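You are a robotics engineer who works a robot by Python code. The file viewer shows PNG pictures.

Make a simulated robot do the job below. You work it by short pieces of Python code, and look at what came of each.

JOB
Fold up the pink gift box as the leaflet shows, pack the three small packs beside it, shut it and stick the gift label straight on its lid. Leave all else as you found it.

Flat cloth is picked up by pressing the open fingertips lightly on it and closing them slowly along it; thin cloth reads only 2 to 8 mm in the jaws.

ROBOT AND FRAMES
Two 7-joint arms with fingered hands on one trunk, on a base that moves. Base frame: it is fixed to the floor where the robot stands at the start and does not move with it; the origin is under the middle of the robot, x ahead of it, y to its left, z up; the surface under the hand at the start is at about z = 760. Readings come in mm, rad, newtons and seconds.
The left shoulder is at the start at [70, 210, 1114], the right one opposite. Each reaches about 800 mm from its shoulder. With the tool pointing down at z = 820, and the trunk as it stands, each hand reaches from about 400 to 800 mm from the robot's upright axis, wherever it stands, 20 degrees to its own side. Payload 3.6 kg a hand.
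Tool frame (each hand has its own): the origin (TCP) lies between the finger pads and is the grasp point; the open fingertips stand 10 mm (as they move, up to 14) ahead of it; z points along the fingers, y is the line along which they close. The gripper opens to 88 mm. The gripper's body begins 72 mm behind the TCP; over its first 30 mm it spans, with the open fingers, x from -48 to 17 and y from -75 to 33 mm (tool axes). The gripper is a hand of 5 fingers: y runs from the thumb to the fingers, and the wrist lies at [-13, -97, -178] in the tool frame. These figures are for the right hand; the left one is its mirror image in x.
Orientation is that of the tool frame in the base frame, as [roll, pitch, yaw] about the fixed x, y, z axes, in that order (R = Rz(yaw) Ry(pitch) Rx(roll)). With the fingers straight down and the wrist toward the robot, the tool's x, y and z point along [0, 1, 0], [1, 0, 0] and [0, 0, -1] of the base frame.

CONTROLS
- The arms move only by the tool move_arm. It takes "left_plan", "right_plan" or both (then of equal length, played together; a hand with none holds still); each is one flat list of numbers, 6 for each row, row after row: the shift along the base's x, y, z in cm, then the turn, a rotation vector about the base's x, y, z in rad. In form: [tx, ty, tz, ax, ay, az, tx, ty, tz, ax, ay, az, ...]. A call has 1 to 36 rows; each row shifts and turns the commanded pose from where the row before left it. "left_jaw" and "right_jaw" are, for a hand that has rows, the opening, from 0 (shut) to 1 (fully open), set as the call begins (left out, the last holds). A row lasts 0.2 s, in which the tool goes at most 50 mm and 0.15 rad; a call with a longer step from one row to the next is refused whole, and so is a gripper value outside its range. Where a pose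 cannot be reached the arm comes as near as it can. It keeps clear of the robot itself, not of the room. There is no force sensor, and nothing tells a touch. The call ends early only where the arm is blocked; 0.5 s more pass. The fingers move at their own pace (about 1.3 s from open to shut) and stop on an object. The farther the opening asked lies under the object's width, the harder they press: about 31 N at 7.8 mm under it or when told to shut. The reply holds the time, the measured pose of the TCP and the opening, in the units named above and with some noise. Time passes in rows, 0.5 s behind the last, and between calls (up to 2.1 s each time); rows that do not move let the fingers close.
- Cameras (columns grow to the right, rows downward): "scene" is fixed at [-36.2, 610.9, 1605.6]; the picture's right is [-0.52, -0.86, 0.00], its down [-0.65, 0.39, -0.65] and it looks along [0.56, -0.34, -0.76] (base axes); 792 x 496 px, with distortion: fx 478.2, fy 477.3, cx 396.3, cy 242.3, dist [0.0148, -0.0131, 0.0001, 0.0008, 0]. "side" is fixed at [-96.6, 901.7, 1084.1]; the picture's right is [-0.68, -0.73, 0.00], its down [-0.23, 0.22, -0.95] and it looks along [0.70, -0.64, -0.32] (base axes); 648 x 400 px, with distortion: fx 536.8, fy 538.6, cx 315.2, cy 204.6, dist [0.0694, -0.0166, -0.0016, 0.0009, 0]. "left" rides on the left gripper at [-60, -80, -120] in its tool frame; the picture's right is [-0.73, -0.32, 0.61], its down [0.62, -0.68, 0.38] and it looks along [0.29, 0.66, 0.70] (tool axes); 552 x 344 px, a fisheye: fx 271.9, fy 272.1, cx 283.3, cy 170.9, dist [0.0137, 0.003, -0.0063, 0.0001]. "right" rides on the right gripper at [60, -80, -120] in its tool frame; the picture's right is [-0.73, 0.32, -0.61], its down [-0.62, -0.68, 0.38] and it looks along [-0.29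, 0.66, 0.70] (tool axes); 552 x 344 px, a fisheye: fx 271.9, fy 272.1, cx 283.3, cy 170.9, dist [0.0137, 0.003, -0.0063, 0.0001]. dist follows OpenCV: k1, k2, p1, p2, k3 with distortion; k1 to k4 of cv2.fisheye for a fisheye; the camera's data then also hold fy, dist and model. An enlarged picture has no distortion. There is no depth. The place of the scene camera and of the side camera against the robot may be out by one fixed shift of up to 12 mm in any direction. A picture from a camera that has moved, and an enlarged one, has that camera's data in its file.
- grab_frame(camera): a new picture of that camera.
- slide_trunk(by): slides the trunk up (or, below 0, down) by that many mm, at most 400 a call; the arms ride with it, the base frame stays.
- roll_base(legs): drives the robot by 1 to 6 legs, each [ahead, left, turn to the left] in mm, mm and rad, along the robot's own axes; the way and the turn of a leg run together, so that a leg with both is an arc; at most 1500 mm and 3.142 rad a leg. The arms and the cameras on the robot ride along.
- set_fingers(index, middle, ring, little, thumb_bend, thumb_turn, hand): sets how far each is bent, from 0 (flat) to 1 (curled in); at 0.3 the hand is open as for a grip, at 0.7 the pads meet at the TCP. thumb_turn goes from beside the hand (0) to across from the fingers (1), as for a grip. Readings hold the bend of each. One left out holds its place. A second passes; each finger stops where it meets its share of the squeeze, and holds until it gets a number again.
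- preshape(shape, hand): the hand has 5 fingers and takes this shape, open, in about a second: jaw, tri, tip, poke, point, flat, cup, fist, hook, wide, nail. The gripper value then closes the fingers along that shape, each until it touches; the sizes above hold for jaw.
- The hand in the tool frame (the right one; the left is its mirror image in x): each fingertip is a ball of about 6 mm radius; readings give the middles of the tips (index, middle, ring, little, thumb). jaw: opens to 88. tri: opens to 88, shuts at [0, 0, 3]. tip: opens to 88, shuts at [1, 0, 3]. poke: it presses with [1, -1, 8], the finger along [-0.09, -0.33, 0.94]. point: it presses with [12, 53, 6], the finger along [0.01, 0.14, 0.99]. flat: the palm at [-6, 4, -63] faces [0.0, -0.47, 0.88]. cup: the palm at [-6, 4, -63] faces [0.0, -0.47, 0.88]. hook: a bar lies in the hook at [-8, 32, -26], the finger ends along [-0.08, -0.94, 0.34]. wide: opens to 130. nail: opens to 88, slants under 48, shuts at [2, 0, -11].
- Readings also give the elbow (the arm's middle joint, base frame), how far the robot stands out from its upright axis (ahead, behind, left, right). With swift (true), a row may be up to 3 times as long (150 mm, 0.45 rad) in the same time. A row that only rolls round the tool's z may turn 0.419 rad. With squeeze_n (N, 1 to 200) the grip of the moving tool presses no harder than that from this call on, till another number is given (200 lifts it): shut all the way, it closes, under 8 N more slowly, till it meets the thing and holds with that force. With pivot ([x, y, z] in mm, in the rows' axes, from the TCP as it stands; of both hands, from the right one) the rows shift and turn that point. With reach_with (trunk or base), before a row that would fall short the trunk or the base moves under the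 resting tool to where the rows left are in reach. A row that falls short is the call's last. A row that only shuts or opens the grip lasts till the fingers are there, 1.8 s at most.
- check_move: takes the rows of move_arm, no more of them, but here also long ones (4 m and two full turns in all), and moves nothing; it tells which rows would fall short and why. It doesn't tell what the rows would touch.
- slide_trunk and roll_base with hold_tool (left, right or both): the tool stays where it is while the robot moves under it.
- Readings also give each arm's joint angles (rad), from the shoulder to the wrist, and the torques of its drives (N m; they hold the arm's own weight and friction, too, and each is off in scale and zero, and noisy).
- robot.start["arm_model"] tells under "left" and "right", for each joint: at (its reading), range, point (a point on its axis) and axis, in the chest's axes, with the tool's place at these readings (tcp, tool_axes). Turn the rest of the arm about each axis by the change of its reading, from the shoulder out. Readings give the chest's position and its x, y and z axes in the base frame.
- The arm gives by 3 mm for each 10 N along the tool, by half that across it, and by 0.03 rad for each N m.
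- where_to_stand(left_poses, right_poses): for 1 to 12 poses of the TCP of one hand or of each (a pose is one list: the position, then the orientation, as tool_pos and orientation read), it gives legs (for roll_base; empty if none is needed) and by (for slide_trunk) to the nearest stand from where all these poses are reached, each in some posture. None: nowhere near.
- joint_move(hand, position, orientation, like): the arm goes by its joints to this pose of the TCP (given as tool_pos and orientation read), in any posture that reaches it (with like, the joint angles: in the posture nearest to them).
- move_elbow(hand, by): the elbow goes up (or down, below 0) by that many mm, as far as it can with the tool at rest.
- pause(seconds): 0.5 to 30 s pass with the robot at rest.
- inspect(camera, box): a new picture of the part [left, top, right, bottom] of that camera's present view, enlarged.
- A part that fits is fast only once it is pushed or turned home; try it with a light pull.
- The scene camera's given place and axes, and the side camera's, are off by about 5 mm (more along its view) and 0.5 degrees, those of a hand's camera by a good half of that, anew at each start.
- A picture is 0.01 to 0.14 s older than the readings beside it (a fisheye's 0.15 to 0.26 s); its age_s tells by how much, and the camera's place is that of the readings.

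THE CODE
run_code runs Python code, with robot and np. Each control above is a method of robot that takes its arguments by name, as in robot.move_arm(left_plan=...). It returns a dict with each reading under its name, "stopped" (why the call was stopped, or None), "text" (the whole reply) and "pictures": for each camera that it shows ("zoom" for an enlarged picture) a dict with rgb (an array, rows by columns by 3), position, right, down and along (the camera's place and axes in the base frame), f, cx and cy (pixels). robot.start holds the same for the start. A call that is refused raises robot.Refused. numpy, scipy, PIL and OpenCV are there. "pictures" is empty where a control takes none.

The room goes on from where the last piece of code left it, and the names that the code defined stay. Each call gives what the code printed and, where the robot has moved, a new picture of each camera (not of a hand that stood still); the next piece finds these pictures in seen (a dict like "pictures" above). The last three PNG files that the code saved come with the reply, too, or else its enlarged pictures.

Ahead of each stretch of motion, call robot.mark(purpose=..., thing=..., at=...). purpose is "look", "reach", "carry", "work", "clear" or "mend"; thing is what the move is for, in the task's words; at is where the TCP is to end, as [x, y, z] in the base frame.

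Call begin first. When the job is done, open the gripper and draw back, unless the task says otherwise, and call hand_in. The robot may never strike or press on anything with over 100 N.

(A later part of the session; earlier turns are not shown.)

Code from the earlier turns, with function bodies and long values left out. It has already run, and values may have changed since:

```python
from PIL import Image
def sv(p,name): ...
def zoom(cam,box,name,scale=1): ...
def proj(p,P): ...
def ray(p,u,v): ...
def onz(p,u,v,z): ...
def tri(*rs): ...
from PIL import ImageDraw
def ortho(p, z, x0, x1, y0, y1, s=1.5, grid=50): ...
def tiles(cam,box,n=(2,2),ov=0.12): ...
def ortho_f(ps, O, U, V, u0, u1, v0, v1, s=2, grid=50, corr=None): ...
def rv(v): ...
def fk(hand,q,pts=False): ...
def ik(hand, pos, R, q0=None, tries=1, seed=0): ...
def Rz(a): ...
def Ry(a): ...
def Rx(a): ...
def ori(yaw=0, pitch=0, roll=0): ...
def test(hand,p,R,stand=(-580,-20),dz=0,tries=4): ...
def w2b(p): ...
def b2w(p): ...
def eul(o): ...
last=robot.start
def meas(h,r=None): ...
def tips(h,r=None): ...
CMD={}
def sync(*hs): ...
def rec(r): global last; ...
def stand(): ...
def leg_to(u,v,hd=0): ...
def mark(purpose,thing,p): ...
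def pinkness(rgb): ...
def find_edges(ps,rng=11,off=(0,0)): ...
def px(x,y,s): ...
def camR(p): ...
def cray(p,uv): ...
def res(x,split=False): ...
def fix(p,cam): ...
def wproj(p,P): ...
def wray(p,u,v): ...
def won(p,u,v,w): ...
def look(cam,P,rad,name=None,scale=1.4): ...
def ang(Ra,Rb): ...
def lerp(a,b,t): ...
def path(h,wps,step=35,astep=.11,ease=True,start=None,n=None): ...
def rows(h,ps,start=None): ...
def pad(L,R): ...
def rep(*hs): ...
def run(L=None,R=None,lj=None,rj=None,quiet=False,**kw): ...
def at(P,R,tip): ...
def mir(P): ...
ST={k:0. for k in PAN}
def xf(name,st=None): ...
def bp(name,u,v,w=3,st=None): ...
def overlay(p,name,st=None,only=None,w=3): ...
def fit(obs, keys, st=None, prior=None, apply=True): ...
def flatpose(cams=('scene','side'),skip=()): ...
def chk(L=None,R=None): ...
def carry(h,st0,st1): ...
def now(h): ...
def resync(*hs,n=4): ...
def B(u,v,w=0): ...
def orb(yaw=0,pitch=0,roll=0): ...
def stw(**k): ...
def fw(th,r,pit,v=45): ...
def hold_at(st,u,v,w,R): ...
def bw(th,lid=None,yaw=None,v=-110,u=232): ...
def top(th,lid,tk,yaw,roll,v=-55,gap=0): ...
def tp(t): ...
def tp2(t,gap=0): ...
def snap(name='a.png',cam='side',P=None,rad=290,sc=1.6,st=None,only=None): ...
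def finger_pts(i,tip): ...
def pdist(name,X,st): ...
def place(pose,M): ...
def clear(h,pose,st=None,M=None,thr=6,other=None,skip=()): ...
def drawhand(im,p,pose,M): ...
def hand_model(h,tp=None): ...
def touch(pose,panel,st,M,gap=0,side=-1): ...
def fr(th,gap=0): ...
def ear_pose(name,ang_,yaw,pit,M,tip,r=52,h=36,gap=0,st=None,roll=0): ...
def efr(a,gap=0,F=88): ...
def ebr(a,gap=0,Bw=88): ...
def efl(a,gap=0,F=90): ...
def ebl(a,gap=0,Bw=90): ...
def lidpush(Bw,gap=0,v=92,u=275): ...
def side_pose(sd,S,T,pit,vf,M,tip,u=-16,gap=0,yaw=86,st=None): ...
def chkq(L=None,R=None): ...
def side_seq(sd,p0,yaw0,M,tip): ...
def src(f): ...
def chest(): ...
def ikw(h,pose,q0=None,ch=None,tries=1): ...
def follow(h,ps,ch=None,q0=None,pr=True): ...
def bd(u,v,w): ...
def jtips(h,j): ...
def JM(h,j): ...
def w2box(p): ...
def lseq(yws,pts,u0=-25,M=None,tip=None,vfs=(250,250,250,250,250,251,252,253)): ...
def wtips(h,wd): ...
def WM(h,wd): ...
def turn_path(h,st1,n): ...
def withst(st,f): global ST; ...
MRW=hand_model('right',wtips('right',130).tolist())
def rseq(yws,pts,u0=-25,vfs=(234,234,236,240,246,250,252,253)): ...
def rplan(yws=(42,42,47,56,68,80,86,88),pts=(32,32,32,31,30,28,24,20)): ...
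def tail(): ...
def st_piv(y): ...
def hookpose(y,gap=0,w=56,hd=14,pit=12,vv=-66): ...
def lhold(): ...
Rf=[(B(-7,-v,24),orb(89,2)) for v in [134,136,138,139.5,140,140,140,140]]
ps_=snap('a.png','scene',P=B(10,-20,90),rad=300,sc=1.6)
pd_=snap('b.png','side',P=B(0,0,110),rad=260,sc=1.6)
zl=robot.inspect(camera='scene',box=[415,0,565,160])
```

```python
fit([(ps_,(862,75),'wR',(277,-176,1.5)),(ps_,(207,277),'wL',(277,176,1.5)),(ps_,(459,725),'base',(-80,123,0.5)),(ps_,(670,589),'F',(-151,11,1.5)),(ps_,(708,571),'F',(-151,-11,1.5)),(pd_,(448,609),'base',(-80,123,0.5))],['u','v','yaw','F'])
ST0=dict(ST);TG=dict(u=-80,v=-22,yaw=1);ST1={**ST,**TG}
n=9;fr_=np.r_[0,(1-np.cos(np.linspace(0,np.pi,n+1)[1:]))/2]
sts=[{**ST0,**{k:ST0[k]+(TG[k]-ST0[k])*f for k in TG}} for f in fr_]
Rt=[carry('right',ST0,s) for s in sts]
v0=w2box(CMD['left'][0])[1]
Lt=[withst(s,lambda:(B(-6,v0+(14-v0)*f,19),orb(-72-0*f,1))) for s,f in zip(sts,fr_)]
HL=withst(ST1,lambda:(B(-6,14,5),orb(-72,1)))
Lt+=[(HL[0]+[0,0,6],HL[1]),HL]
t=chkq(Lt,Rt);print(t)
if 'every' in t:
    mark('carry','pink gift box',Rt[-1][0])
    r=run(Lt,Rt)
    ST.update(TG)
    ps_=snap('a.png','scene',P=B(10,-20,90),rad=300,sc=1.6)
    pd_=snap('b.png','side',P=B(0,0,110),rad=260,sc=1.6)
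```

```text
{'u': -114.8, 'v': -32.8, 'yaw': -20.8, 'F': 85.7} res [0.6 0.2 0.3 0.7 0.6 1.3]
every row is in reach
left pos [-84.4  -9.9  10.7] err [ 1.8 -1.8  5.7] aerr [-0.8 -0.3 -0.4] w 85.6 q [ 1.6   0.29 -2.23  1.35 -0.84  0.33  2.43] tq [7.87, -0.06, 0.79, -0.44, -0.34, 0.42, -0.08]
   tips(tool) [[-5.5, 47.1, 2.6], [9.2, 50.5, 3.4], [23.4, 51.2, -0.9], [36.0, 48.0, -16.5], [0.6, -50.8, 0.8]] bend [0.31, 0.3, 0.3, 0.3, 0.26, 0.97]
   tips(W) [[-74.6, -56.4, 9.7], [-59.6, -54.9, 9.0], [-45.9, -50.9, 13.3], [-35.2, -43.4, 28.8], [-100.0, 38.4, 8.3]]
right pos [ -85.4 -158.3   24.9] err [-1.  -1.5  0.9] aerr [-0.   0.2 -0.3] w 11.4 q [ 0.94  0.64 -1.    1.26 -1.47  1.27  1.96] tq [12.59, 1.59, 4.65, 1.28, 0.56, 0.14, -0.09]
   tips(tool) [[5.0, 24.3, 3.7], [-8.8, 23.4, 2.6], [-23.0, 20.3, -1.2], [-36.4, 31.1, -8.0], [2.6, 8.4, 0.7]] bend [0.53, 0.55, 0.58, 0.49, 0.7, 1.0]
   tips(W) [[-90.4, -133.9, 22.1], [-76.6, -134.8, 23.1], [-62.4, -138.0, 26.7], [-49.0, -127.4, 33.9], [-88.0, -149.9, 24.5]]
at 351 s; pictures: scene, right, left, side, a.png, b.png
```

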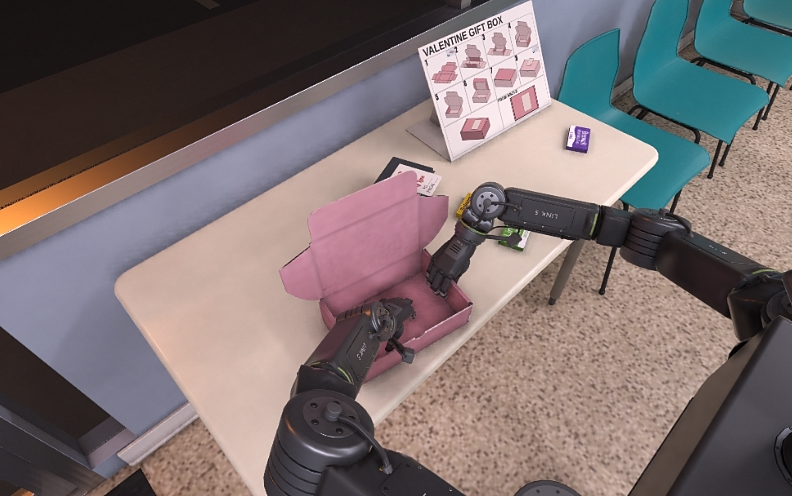

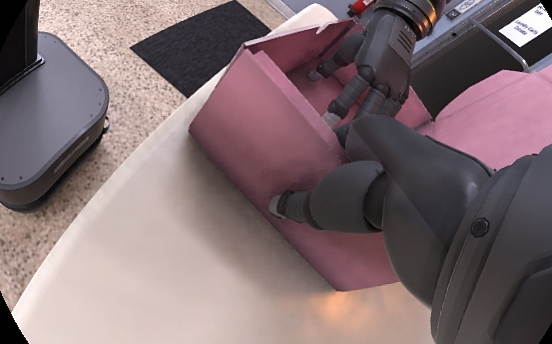

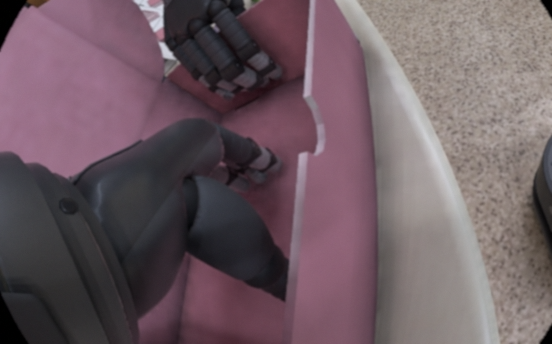

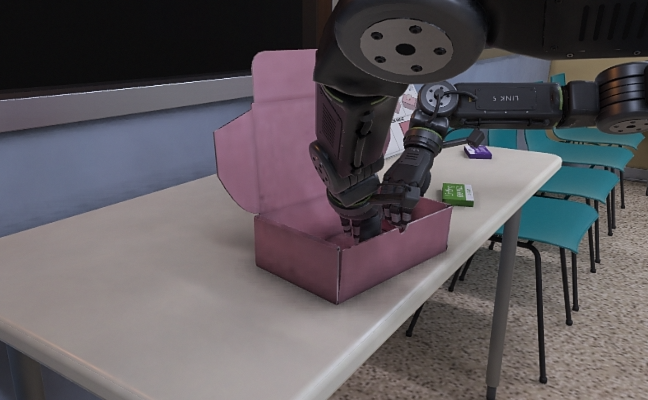

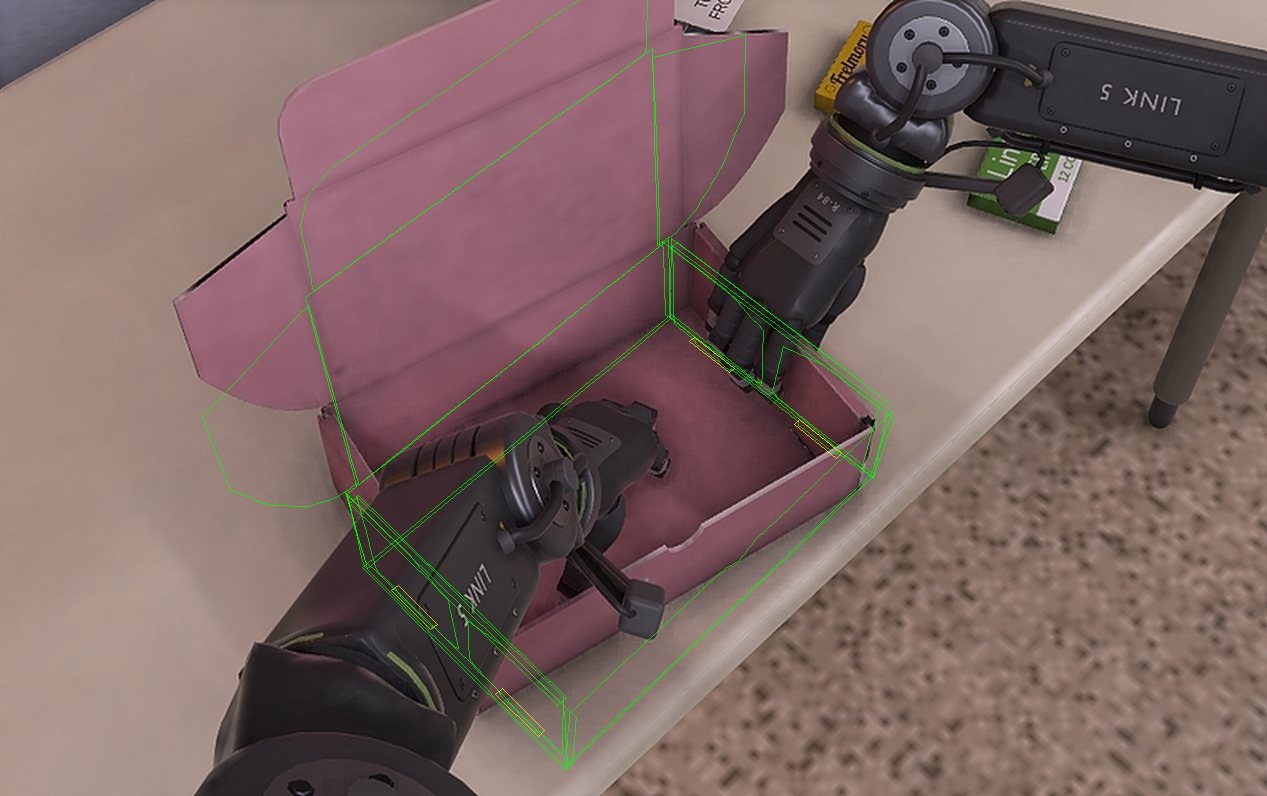

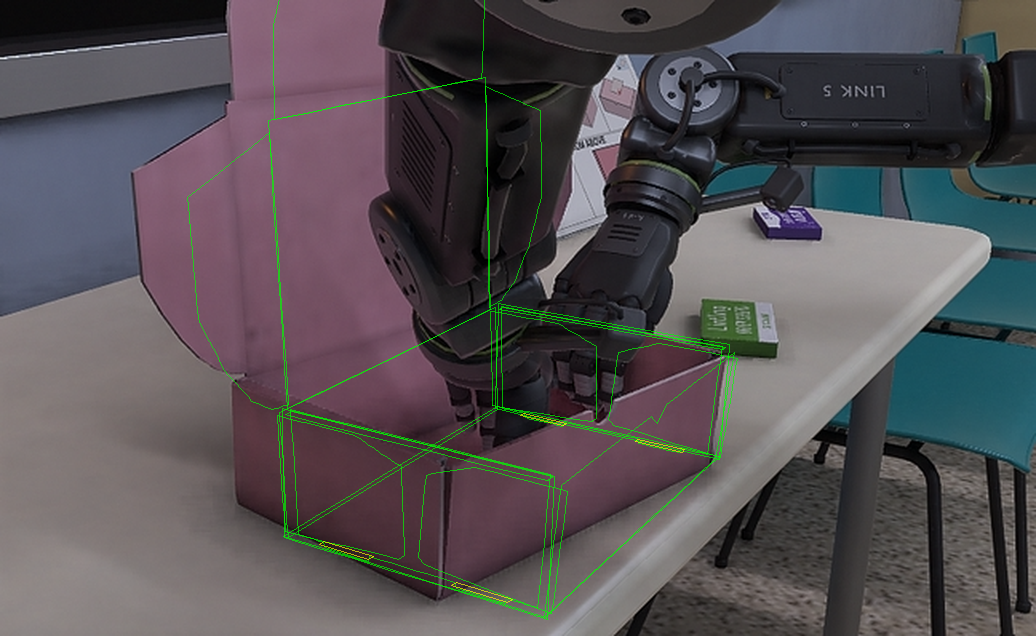

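```python
fit([(ps_,(788,32),'wR',(277,-176,1.5)),(ps_,(175,302),'wL',(277,176,1.5)),(ps_,(665,545),'F',(-151,11,1.5)),(ps_,(700,524),'F',(-151,-11,1.5)),(pd_,(440,600),'base',(-80,123,0.5)),(pd_,(238,504),'base',(80,123,0.5)),(pd_,(133,173),'wL',(277,176,1.5)),(ps_,(286,201),'lid',(305.5,112.5,1.5))],['u','v','yaw','F','lid','wR','wL'])
overlay(ps_,'a.png')
print('left TCP box',w2box(meas('left')[0]).round(0),[w2box(t).round(0) for t in tips('left')])
print('right TCP box',w2box(meas('right')[0]).round(0))
MLh=hand_model('left',last['left_fingertips'])
print(clear('left',meas('left'),ST,MLh,thr=25,skip=('base','table')))
A_,n_=MRW;print(sorted(set(n_)));
for k in ['palm','thenar','flange','wrist','cam','thumb1','thumb2','thumb3']:
    idx=[i for i,x in enumerate(n_) if x==k]
    if idx: print(k,A_[idx].round(0).tolist())
```

```text
{'u': -54.3, 'v': -26.7, 'yaw': -11.5, 'F': 87.3, 'lid': -0.9, 'wR': 9.8, 'wL': 1.9} res [0.5 0.2 0.3 0.5 0.7 0.7 0.6 0.9]
left TCP box [-33.  10.  11.] [array([-14., -33.,  10.]), array([  0., -29.,   9.]), array([ 13., -22.,  13.]), array([ 22., -13.,  29.]), array([-58.,  55.,   8.])]
right TCP box [  -4. -135.   25.]
F:thenar:12 F:thumb3:14 F:thumb2:14
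['cam', 'camarm', 'flange', 'index1', 'index2', 'index3', 'little1', 'little2', 'little3', 'middle1', 'middle2', 'middle3', 'palm', 'ring1', 'ring2', 'ring3', 'thenar', 'thumb2', 'thumb3', 'wrist']
palm [[2.0, 17.0, -67.0, 13.0], [1.0, 10.0, -72.0, 14.0], [0.0, 2.0, -78.0, 15.0], [-1.0, -5.0, -83.0, 16.0], [-1.0, -13.0, -89.0, 17.0], [-2.0, -20.0, -94.0, 18.0], [-3.0, -28.0, -100.0, 19.0], [-4.0, -35.0, -105.0, 20.0], [-14.0, 17.0, -67.0, 13.0], [-14.0, 10.0, -72.0, 14.0], [-14.0, 2.0, -78.0, 15.0], [-14.0, -5.0, -83.0, 16.0], [-14.0, -13.0, -89.0, 17.0], [-14.0, -20.0, -94.0, 18.0], [-14.0, -28.0, -100.0, 19.0], [-14.0, -35.0, -105.0, 20.0], [-32.0, 17.0, -67.0, 13.0], [-31.0, 10.0, -72.0, 14.0], [-30.0, 2.0, -78.0, 15.0], [-29.0, -5.0, -83.0, 16.0], [-28.0, -13.0, -89.0, 17.0], [-27.0, -20.0, -94.0, 18.0], [-25.0, -28.0, -100.0, 19.0], [-24.0, -35.0, -105.0, 20.0]]
thenar [[6.0, -34.0, -80.0, 14.0], [5.0, -38.0, -72.0, 13.0], [4.0, -42.0, -64.0, 12.0], [3.0, -46.0, -56.0, 12.0], [2.0, -50.0, -48.0, 11.0]]
flange [[-13.0, -48.0, -120.0, 35.0]]
wrist [[-13.0, -62.0, -131.0, 38.0], [-13.0, -80.0, -154.0, 43.0], [-13.0, -97.0, -178.0, 48.0]]
cam [[63.0, -89.0, -129.0, 20.0]]
thumb2 [[2.0, -46.0, -48.0, 9.0], [2.0, -49.0, -44.0, 9.0], [1.0, -53.0, -39.0, 8.0], [0.0, -56.0, -34.0, 8.0], [0.0, -60.0, -30.0, 8.0]]
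thumb3 [[0.0, -60.0, -30.0, 8.0], [0.0, -63.0, -26.0, 7.0], [0.0, -66.0, -22.0, 7.0], [0.0, -69.0, -17.0, 7.0], [0.0, -72.0, -13.0, 6.0]]
at 351 s; pictures: a.png
```

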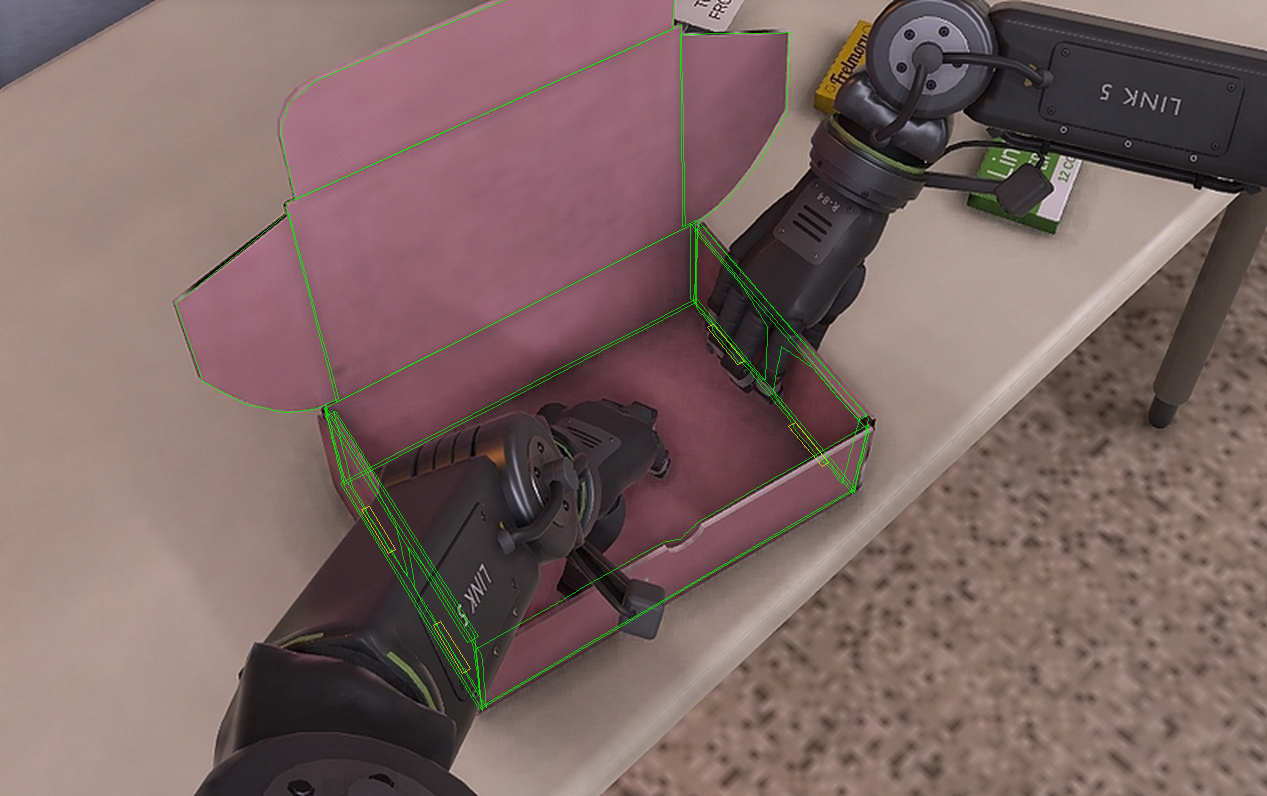

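```python
HLm_=meas('left')
def wing_pose(sd,al,s_,d_,hd,pit,M,tip,gap=0,st=None,roll=0):
    s=dict(st or ST);s['w'+sd]=al;sg=1 if sd=='L' else -1
    R=Rz(s['yaw'])@ori(-sg*hd,pit,roll)
    return touch(at(bp('w'+sd,152+s_,sg*(111+d_),-6.5,s),R,tip),'w'+sd,s,M,gap),s
t88=wtips('right',88);M88=WM('right',88)
sched=[(10,50,38,72,38),(25,53,41,72,38),(45,60,46,72,38),(65,67,50,72,38),(85,72,51,70,38),(105,74,52,64,38),(120,75,52,58,38),(132,75,52,54,38)]
stB=stw(B=89,lid=1)
ws=[wing_pose('R',*a,M88,t88[0],st=stB) for a in sched]
for p,s in ws: print(s['wR'],w2box(p[0]).round(0),'ix',w2box(p[0]+p[1]@t88[0]).round(0),'th',w2box(p[0]+p[1]@t88[4]).round(0),clear('right',p,s,M88,other=(HLm_,MLh),thr=5))
```

```text
10 [  80. -190.   95.] ix [  87. -151.  124.] th [  68. -227.   64.] wR:index1:0 wR:index2:0 wR:index3:4
25 [  63. -191.   98.] ix [  70. -151.  127.] th [  51. -228.   67.] wR:index2:0 wR:index3:0 wR:index1:1
45 [  46. -188.  105.] ix [  54. -149.  134.] th [  34. -225.   74.] wR:index3:0 wR:index2:3
65 [  31. -178.  112.] ix [  39. -139.  141.] th [  19. -215.   81.] wR:index3:0 wR:index2:5
85 [  22. -162.  117.] ix [  31. -123.  146.] th [   8. -199.   86.] wR:index3:0 wR:middle3:5
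105 [  16. -143.  119.] ix [  29. -105.  148.] th [  -1. -178.   88.] wR:index3:0 wR:middle3:1 wR:middle2:4
120 [  15. -129.  120.] ix [ 32. -92. 149.] th [  -6. -162.   89.] wR:middle3:0 wR:index3:1 wR:ring3:2
132 [  16. -119.  120.] ix [ 35. -84. 149.] th [  -7. -150.   89.] wR:middle3:0 wR:ring3:0 wR:index3:3
at 351 s; pictures: none, as the robot has not moved
```

```python
pR,RR=CMD['right'];w0=ws[0][0]
Ra=[CMD['right']]*2+path('right',[(pR+[0,0,50],orb(97,6)),(B(-2,-160,96),orb(90,16)),(B(25,-235,98),orb(78,32)),(B(75,-246,96),w0[1]),(B(102,-228,95),w0[1]),(w0[0]+bd(19,-4,0),w0[1])],step=34)
for p in Ra: print(w2box(p[0]).round(0),clear('right',p,ST,M88,other=(HLm_,MLh),thr=12))
Rb=path('right',[a for a,_ in ws],step=16,start=Ra[-1])
print(len(Ra),len(Rb),chkq(None,Ra+Rb))
```

```text
[  -4. -133.   24.] eFR:index1:10 eBR:palm:10 eBR:little1:12 SR:palm:2 SR:index1:3 SR:middle1:7 PR:index1:-1 PR:palm:1 PR:middle1:3 IR:index1:-1 IR:palm:3 IR:middle1:3
[  -4. -133.   24.] eFR:index1:10 eBR:palm:10 eBR:little1:12 SR:palm:2 SR:index1:3 SR:middle1:7 PR:index1:-1 PR:palm:1 PR:middle1:3 IR:index1:-1 IR:palm:3 IR:middle1:3
[  -4. -133.   40.] SR:index1:12 PR:index1:8 IR:index1:8
[  -4. -133.   71.] 
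[  -3. -145.   83.] 
[  -2. -157.   94.] 
[   4. -177.   96.] 
[  12. -198.   97.] 
[  20. -220.   98.] 
[  34. -237.   98.] 
[  64. -244.   96.] 
[  92. -235.   95.] 
[ 100. -210.   95.] 
[  99. -194.   95.] wR:index1:11 wR:index2:11
14 10 every row is in reach
at 351 s; pictures: scene, side
```

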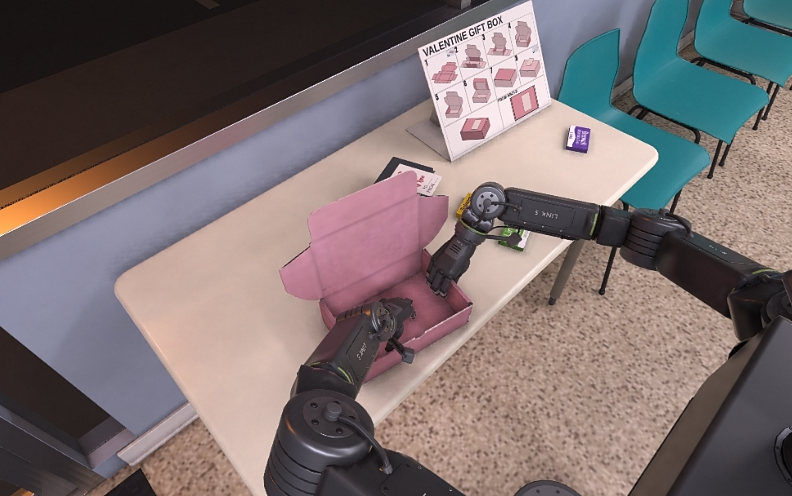

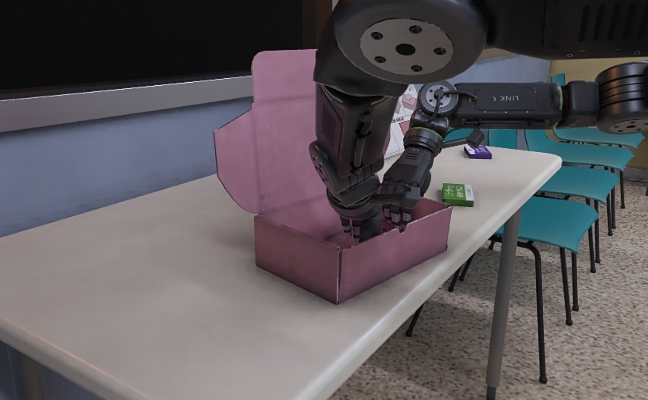

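```python
mark('reach','right lid wing of the pink gift box',Ra[-1][0])
r=run(None,Ra,rj=88/130)
tq0=np.array(last['right_joint torques'])
ps_=snap('a.png','scene',P=B(50,-110,110),rad=220,sc=1.4)
look('left',B(0,-116,8),80,'b.png',1.3)
```

```text
right pos [   3.3 -238.5   95.7] err [-0.4 -1.8  0.3] aerr [ 0.3 -0.  -0. ] w 89.7 q [ 0.8   0.72 -0.68  1.02 -0.91  1.    1.69] tq [12.16, 3.95, 4.61, 2.38, 0.74, -0.08, 0.03]
   tips(tool) [[4.8, 49.2, 2.9], [-10.3, 50.2, 2.7], [-23.0, 50.0, 0.3], [-36.1, 49.0, -17.3], [0.3, -50.0, 0.6]] bend [0.32, 0.3, 0.3, 0.3, 0.34, 0.97]
   tips(W) [[19.1, -201.0, 123.9], [32.6, -207.8, 124.7], [42.9, -215.5, 126.4], [48.5, -232.1, 139.6], [-16.1, -272.1, 64.3]]
at 356 s; pictures: scene, right, left, side, a.png, b.png
```

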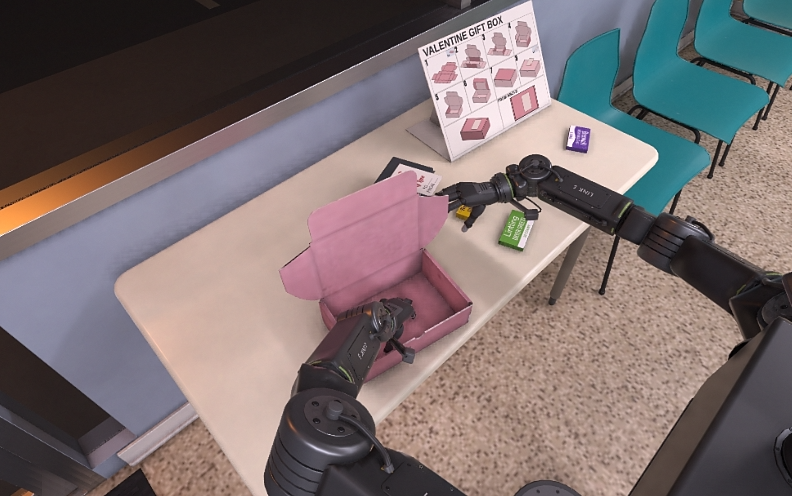

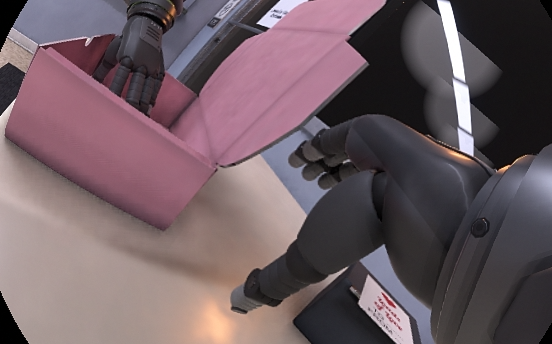

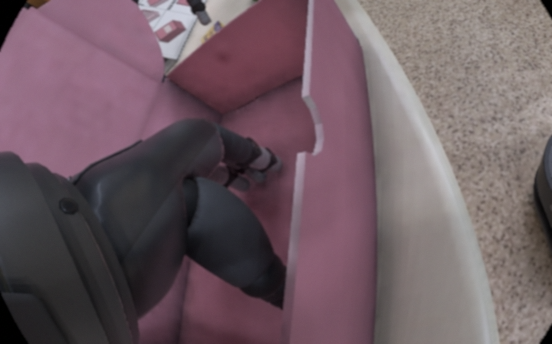

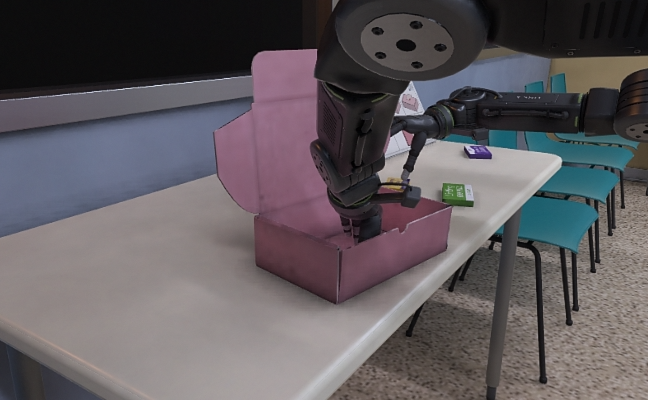

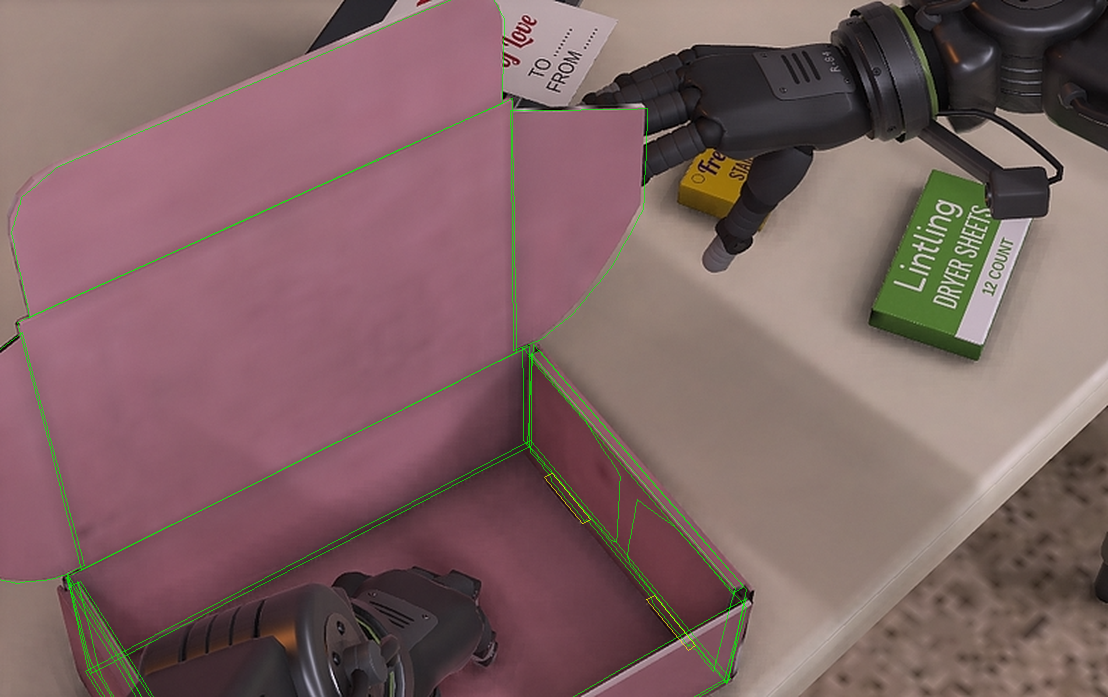

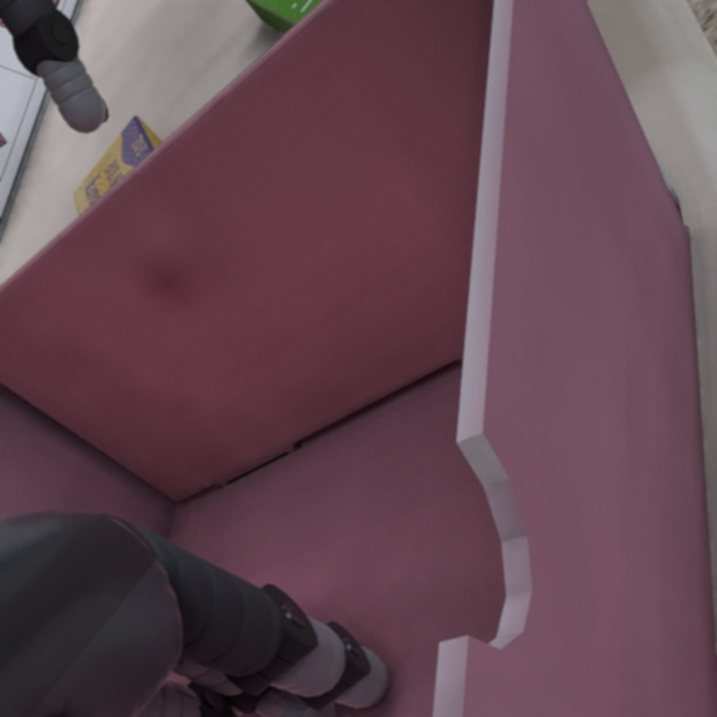

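```python
wl=wing_pose('R',127,75,52,56,38,M88,t88[0],st=stB)
Rb=path('right',[a for a,_ in ws[:-1]]+[wl[0]],step=15)
mark('work','right lid wing of the pink gift box',Rb[-1][0])
r=run(None,Rb);rep('left')
s1=stw(wR=122)
ps_=snap('a.png','scene',P=B(50,-70,130),rad=220,sc=1.4,st=s1)
pr_=snap('b.png','right',P=B(50,-100,140),rad=130,sc=1.4,st=s1)
pl_=snap('c.png','left',P=B(50,-100,140),rad=130,sc=1.4,st=s1)
```

```text
right pos [ -65.  -153.9  121.6] err [-1.1 -3.3  1.2] aerr [ 0.6 -0.3 -0.1] w 86.2 q [ 0.84  1.04 -1.15  1.83 -1.65  0.13  2.82] tq [11.03, 2.55, 6.3, 1.69, 0.17, -0.86, 0.05]
   tips(tool) [[4.6, 47.0, 3.9], [-8.8, 49.3, 3.2], [-23.0, 50.0, 0.3], [-36.1, 49.0, -17.3], [0.0, -51.6, 0.6]] bend [0.33, 0.31, 0.3, 0.3, 0.33, 0.97]
   tips(W) [[-40.1, -123.3, 147.9], [-29.7, -131.9, 149.8], [-20.7, -143.0, 152.5], [-19.9, -160.6, 165.6], [-93.6, -181.7, 89.0]]
left pos [-84.3 -10.4  11.2] err [ 1.9 -2.2  6.2] aerr [-0.5 -0.7  0.2] w 90.1 q [ 1.62  0.29 -2.24  1.36 -0.84  0.32  2.44] tq [7.85, -1.28, 0.16, -0.09, -0.33, 0.45, 0.0]
   tips(tool) [[-5.5, 47.1, 2.6], [9.5, 50.2, 3.1], [23.4, 51.2, -0.9], [36.0, 48.0, -16.5], [0.0, -49.0, 0.7]] bend [0.31, 0.3, 0.3, 0.3, 0.38, 0.97]
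   tips(W) [[-74.0, -56.7, 10.0], [-58.8, -54.7, 9.7], [-45.4, -51.0, 13.9], [-34.8, -43.4, 29.5], [-100.4, 35.9, 9.1]]
at 358 s; pictures: scene, right, side, a.png, b.png, c.png
```

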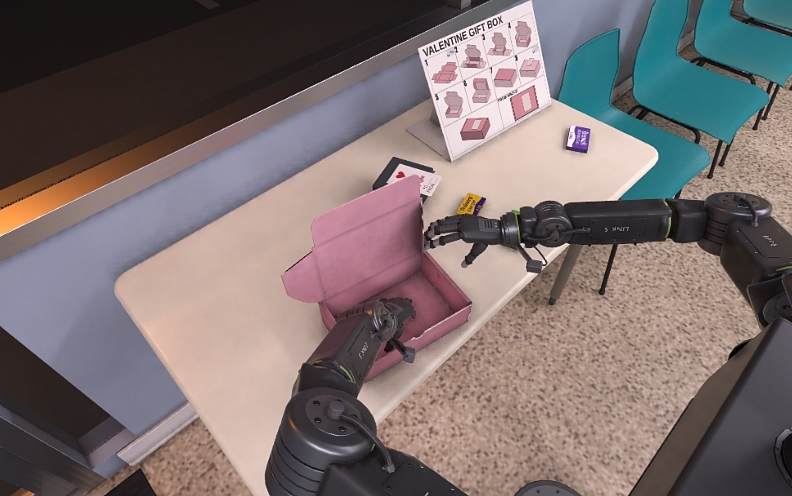

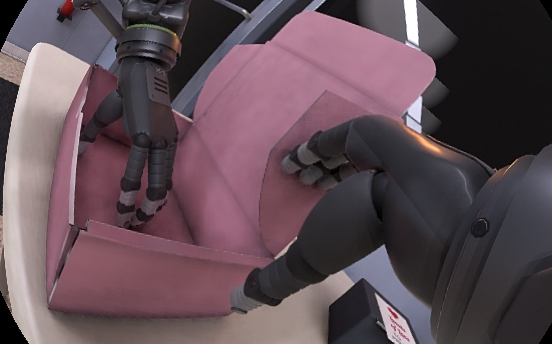

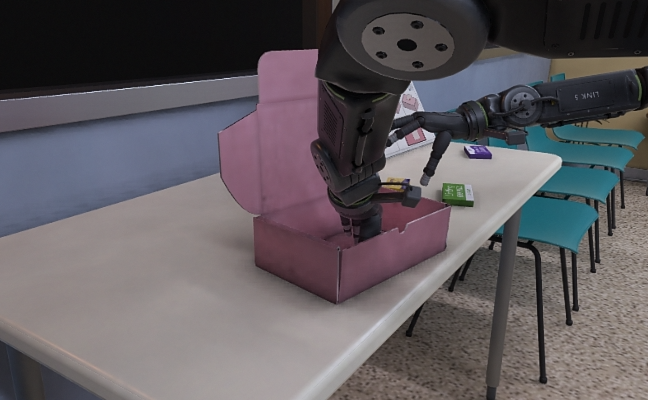

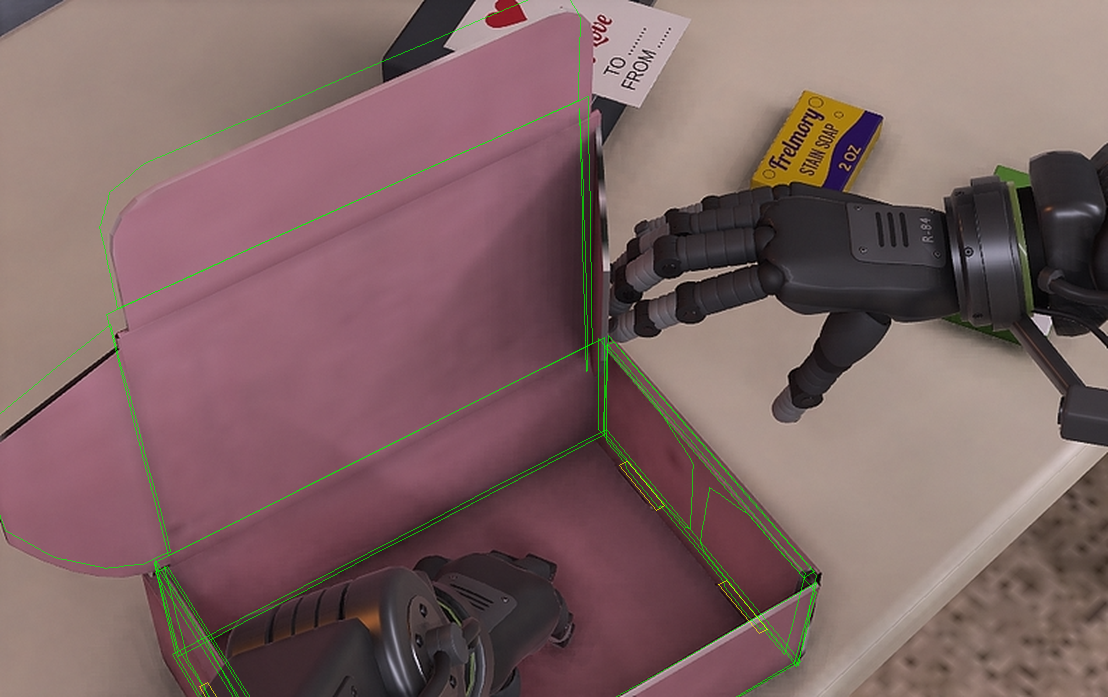

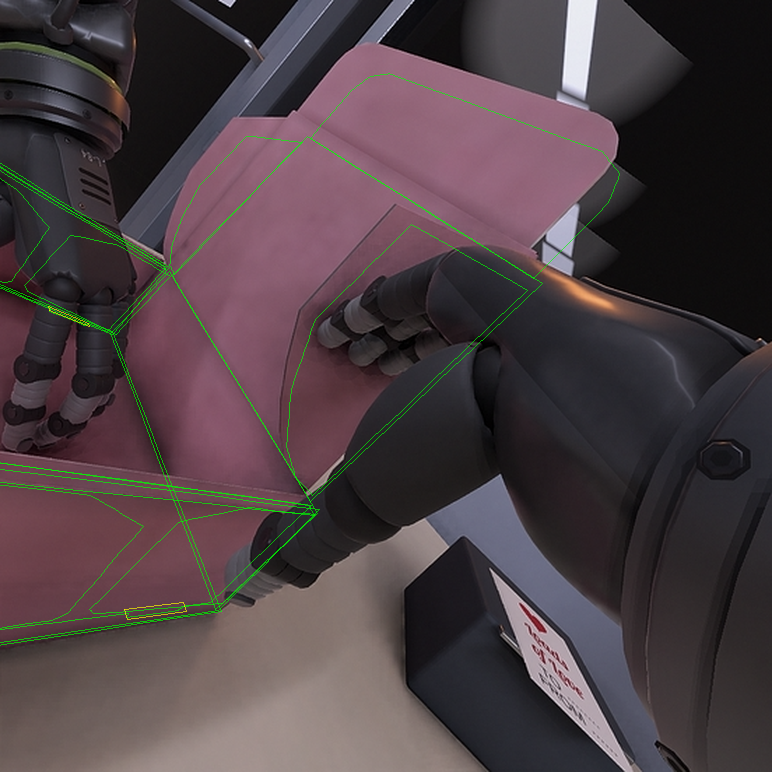

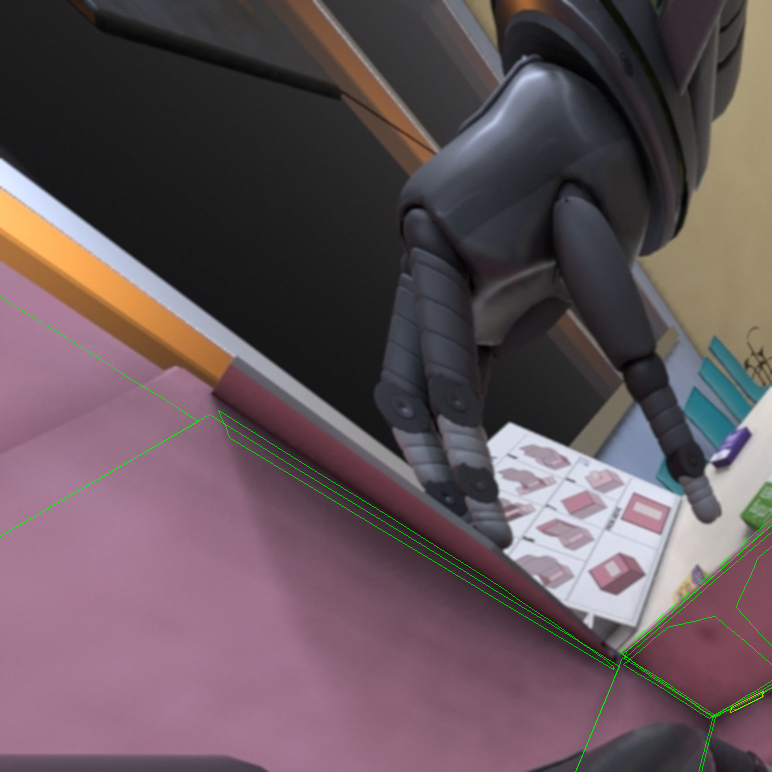

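```python
ST['wR']=120
fit([(pr_,(395,205),'wR',(277,-176,0)),(pr_,(300,311),'wR',(218,-176,0)),(pr_,(233,118),'wL',(277,176,3)),(ps_,(117,334),'lid',(305.5,112.5,1.5)),(ps_,(599,112),'lid',(305.5,-112.5,1.5)),(pl_,(237,358),'wR',(277,-176,0)),(ps_,(817,585),'F',(-151,-119.5,1.5)),(pr_,(217,612),'base',(80,-123,0)),(ps_,(797,665),'base',(-80,-121,0))],['u','v','yaw','lid','wR','wL'])
overlay(ps_,'a.png');overlay(pr_,'b.png')
```

```text
{'u': -56.3, 'v': -24.2, 'yaw': -11.1, 'lid': 3.5, 'wR': 118.6, 'wL': 6.4} res [4.  4.4 2.  2.1 1.3 2.9 2.1 1.1 2.6]
at 358 s; pictures: a.png, b.png
```

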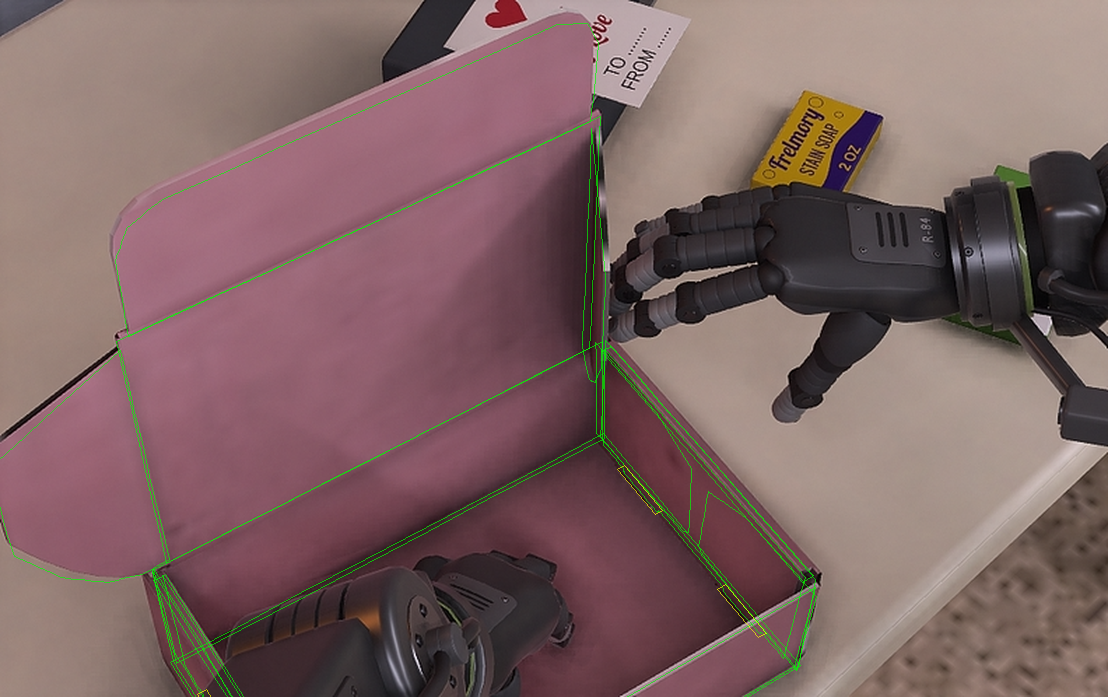

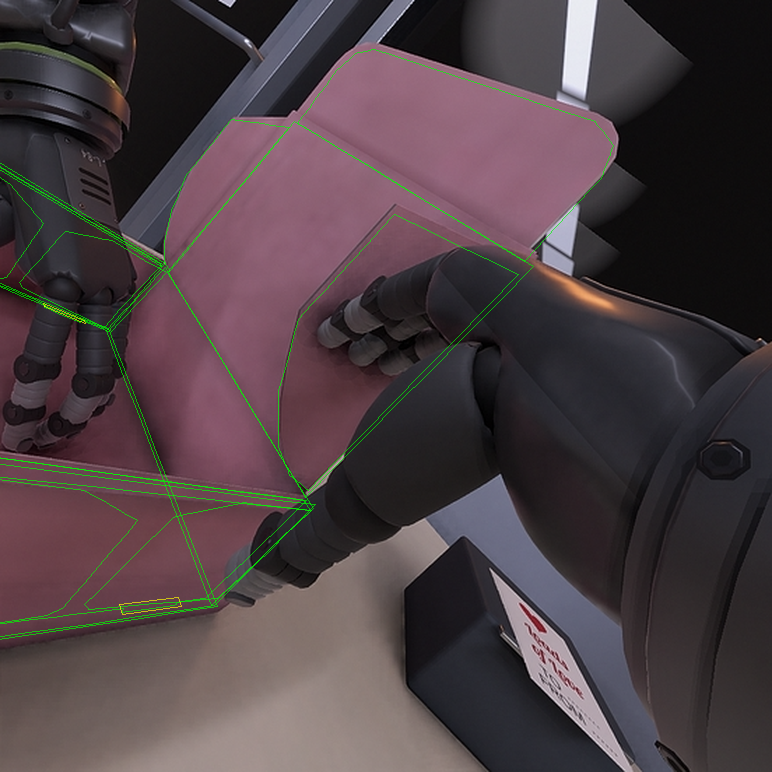

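```python
pz=look('scene',bp('wR',240,-140),90,None,1.3)
for a in (105,112,119,126):
    s=stw(wR=a);print(a,[wproj(pz,bp('wR',*q,st=s))[0].round(0).tolist() for q in [(299,-112,1.5),(277,-176,1.5),(218,-176,1.5),(154,-111,1.5)]])
Image.fromarray(pz['rgb']).save('a.png')
print(w2box(b2w(pz['position'])).round(0),ST['B'],ST['lid'])
```

```text
105 [[523.0, 12.0], [635.0, 329.0], [620.0, 529.0], [500.0, 492.0]]
112 [[523.0, 12.0], [593.0, 337.0], [580.0, 537.0], [500.0, 492.0]]
119 [[522.0, 12.0], [551.0, 341.0], [540.0, 541.0], [500.0, 492.0]]
126 [[521.0, 12.0], [508.0, 341.0], [499.0, 541.0], [500.0, 492.0]]
[-432.  265.  850.] 86.6437839390947 3.4776534373345593
at 358 s; pictures: a.png
```

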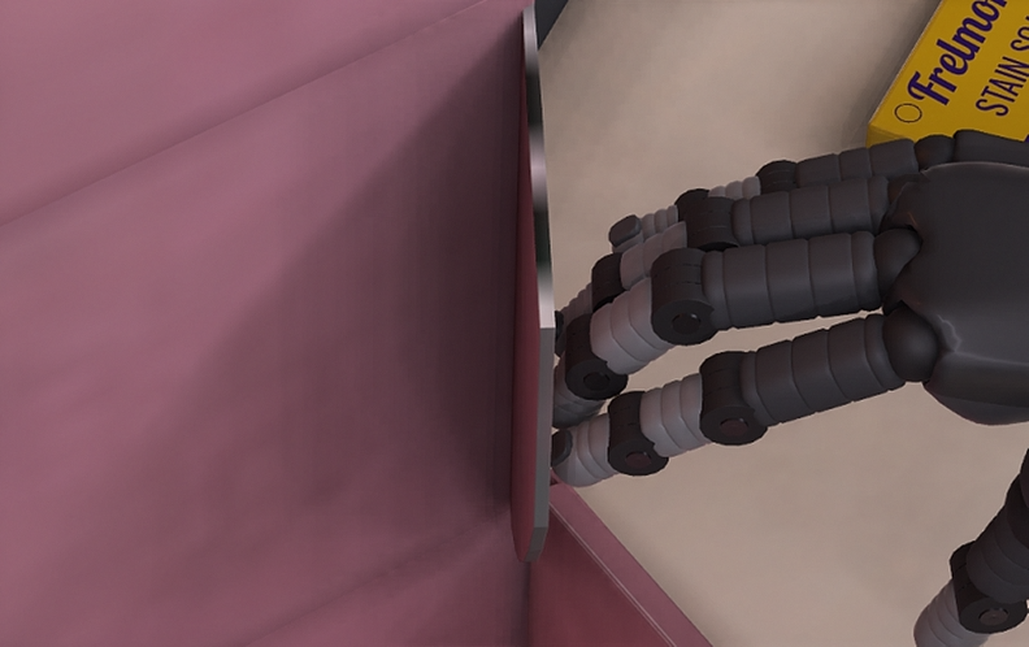

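```python
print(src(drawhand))
pR,RR=meas('right')
pl_=look('left',pR+RR@np.array([0,0,-45]),95,None,1.7)
im=Image.fromarray(pl_['rgb']);d=ImageDraw.Draw(im)
for y in range(-60,61,20):
    for z in range(-100,21,20):
        q=wproj(pl_,pR+RR@np.array([3,y,z]))[0];d.ellipse([q[0]-3,q[1]-3,q[0]+3,q[1]+3],fill=(0,255,0));d.text((q[0]+4,q[1]),f"{y},{z}",fill=(255,255,0))
im.save('a.png')
print((RR.T@(b2w(pl_['position'])-pR)).round(0))
```

```text
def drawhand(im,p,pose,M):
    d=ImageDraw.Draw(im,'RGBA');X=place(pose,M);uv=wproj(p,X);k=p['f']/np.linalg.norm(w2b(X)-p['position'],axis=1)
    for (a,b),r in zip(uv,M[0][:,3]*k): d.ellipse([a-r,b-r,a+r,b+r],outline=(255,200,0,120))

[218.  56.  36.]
at 358 s; pictures: a.png
```

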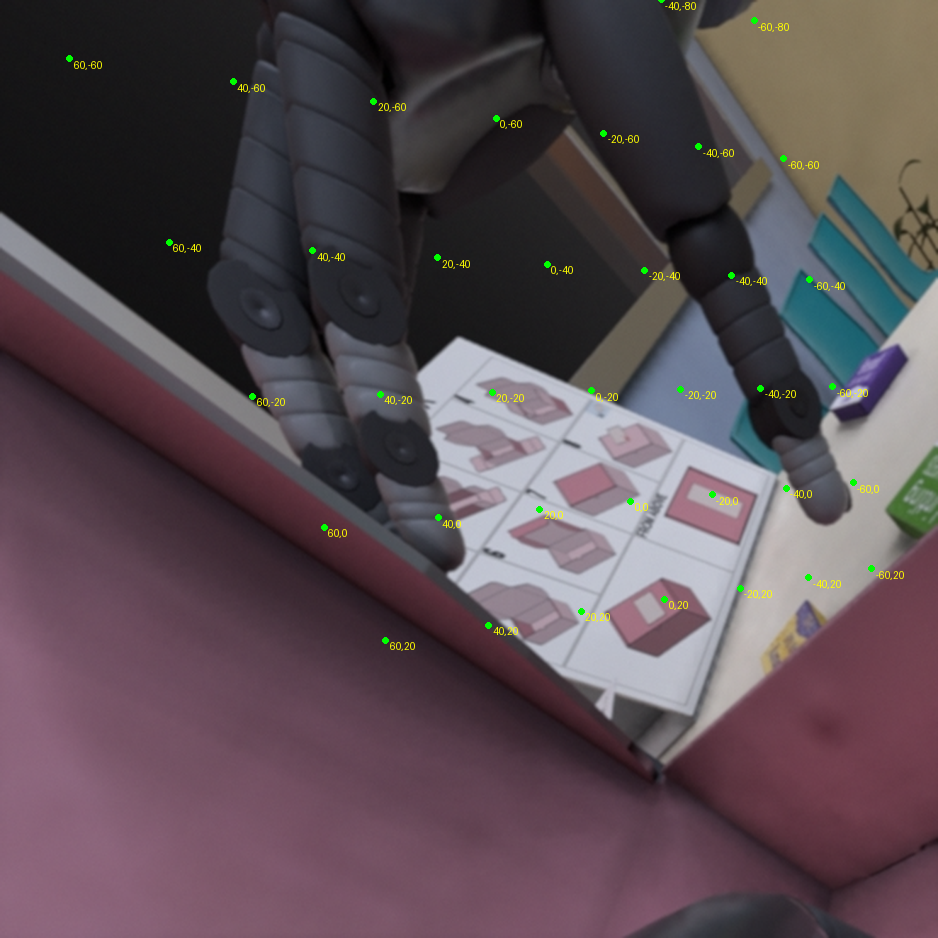

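```python
pR,RR=CMD['right']
top=[(pR+bd(1.3,2.1,0),RR),(pR+bd(2.6,4.2,0),RR),(pR+bd(2.6,4.2,0),RR)]
Ra=top+path('right',[(pR+bd(-6,-32,0),RR),(B(-22,-168,112),orb(58,28)),(B(-42,-140,108),orb(60,16))],step=22,start=top[-1])
pL,RL=CMD['left']
La=[CMD['left']]*4+path('left',[(pL+[0,0,50]+bd(4,0,0),RL),(B(-27,30,102),orb(-60,4)),(B(-12,140,104),orb(-60,20)),(B(8,236,98),orb(-60,34))],step=36)
s90=stw(wR=90)
ML88=WM('left',88)
La,Ra=pad(La,Ra)
for a,b in zip(La,Ra): print(w2box(a[0]).round(0),clear('left',a,s90,ML88,thr=10,skip=('base','table'),other=(b,M88)),'|',w2box(b[0]).round(0),clear('right',b,s90,M88,thr=10))
print(chkq(La,Ra))
```

```text
[-32.  10.   5.]  | [  18. -123.  120.] wR:index1:-8 wR:middle1:-8 wR:middle2:-8
[-32.  10.   5.]  | [  19. -121.  120.] wR:index1:-8 wR:middle1:-7 wR:ring2:-7
[-32.  10.   5.]  | [  19. -121.  120.] wR:index1:-8 wR:middle1:-7 wR:ring2:-7
[-32.  10.   5.]  | [  17. -131.  120.] wR:index2:-7 wR:middle2:-7 wR:ring3:-6
[-31.  10.  22.]  | [  13. -149.  120.] wR:index3:-5 wR:index2:1 wR:middle3:2
[-28.  11.  56.]  | [   1. -161.  118.] wR:index3:5
[-27.  24.  88.]  | [ -17. -166.  113.] 
[-24.  49. 102.]  | [ -28. -159.  111.] 
[-20.  84. 103.] SL:thumb3:9 PL:thumb3:8 | [ -37. -146.  109.] wR:ring2:8 wR:ring3:9
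[-15. 118. 104.]  | [ -42. -140.  108.] wR:little3:7
[-10. 152. 103.]  | [ -42. -140.  108.] wR:little3:7
[ -3. 185. 101.]  | [ -42. -140.  108.] wR:little3:7
[  4. 219.  99.]  | [ -42. -140.  108.] wR:little3:7
[  8. 236.  98.]  | [ -42. -140.  108.] wR:little3:7
every row is in reach
at 358 s; pictures: scene, side
```

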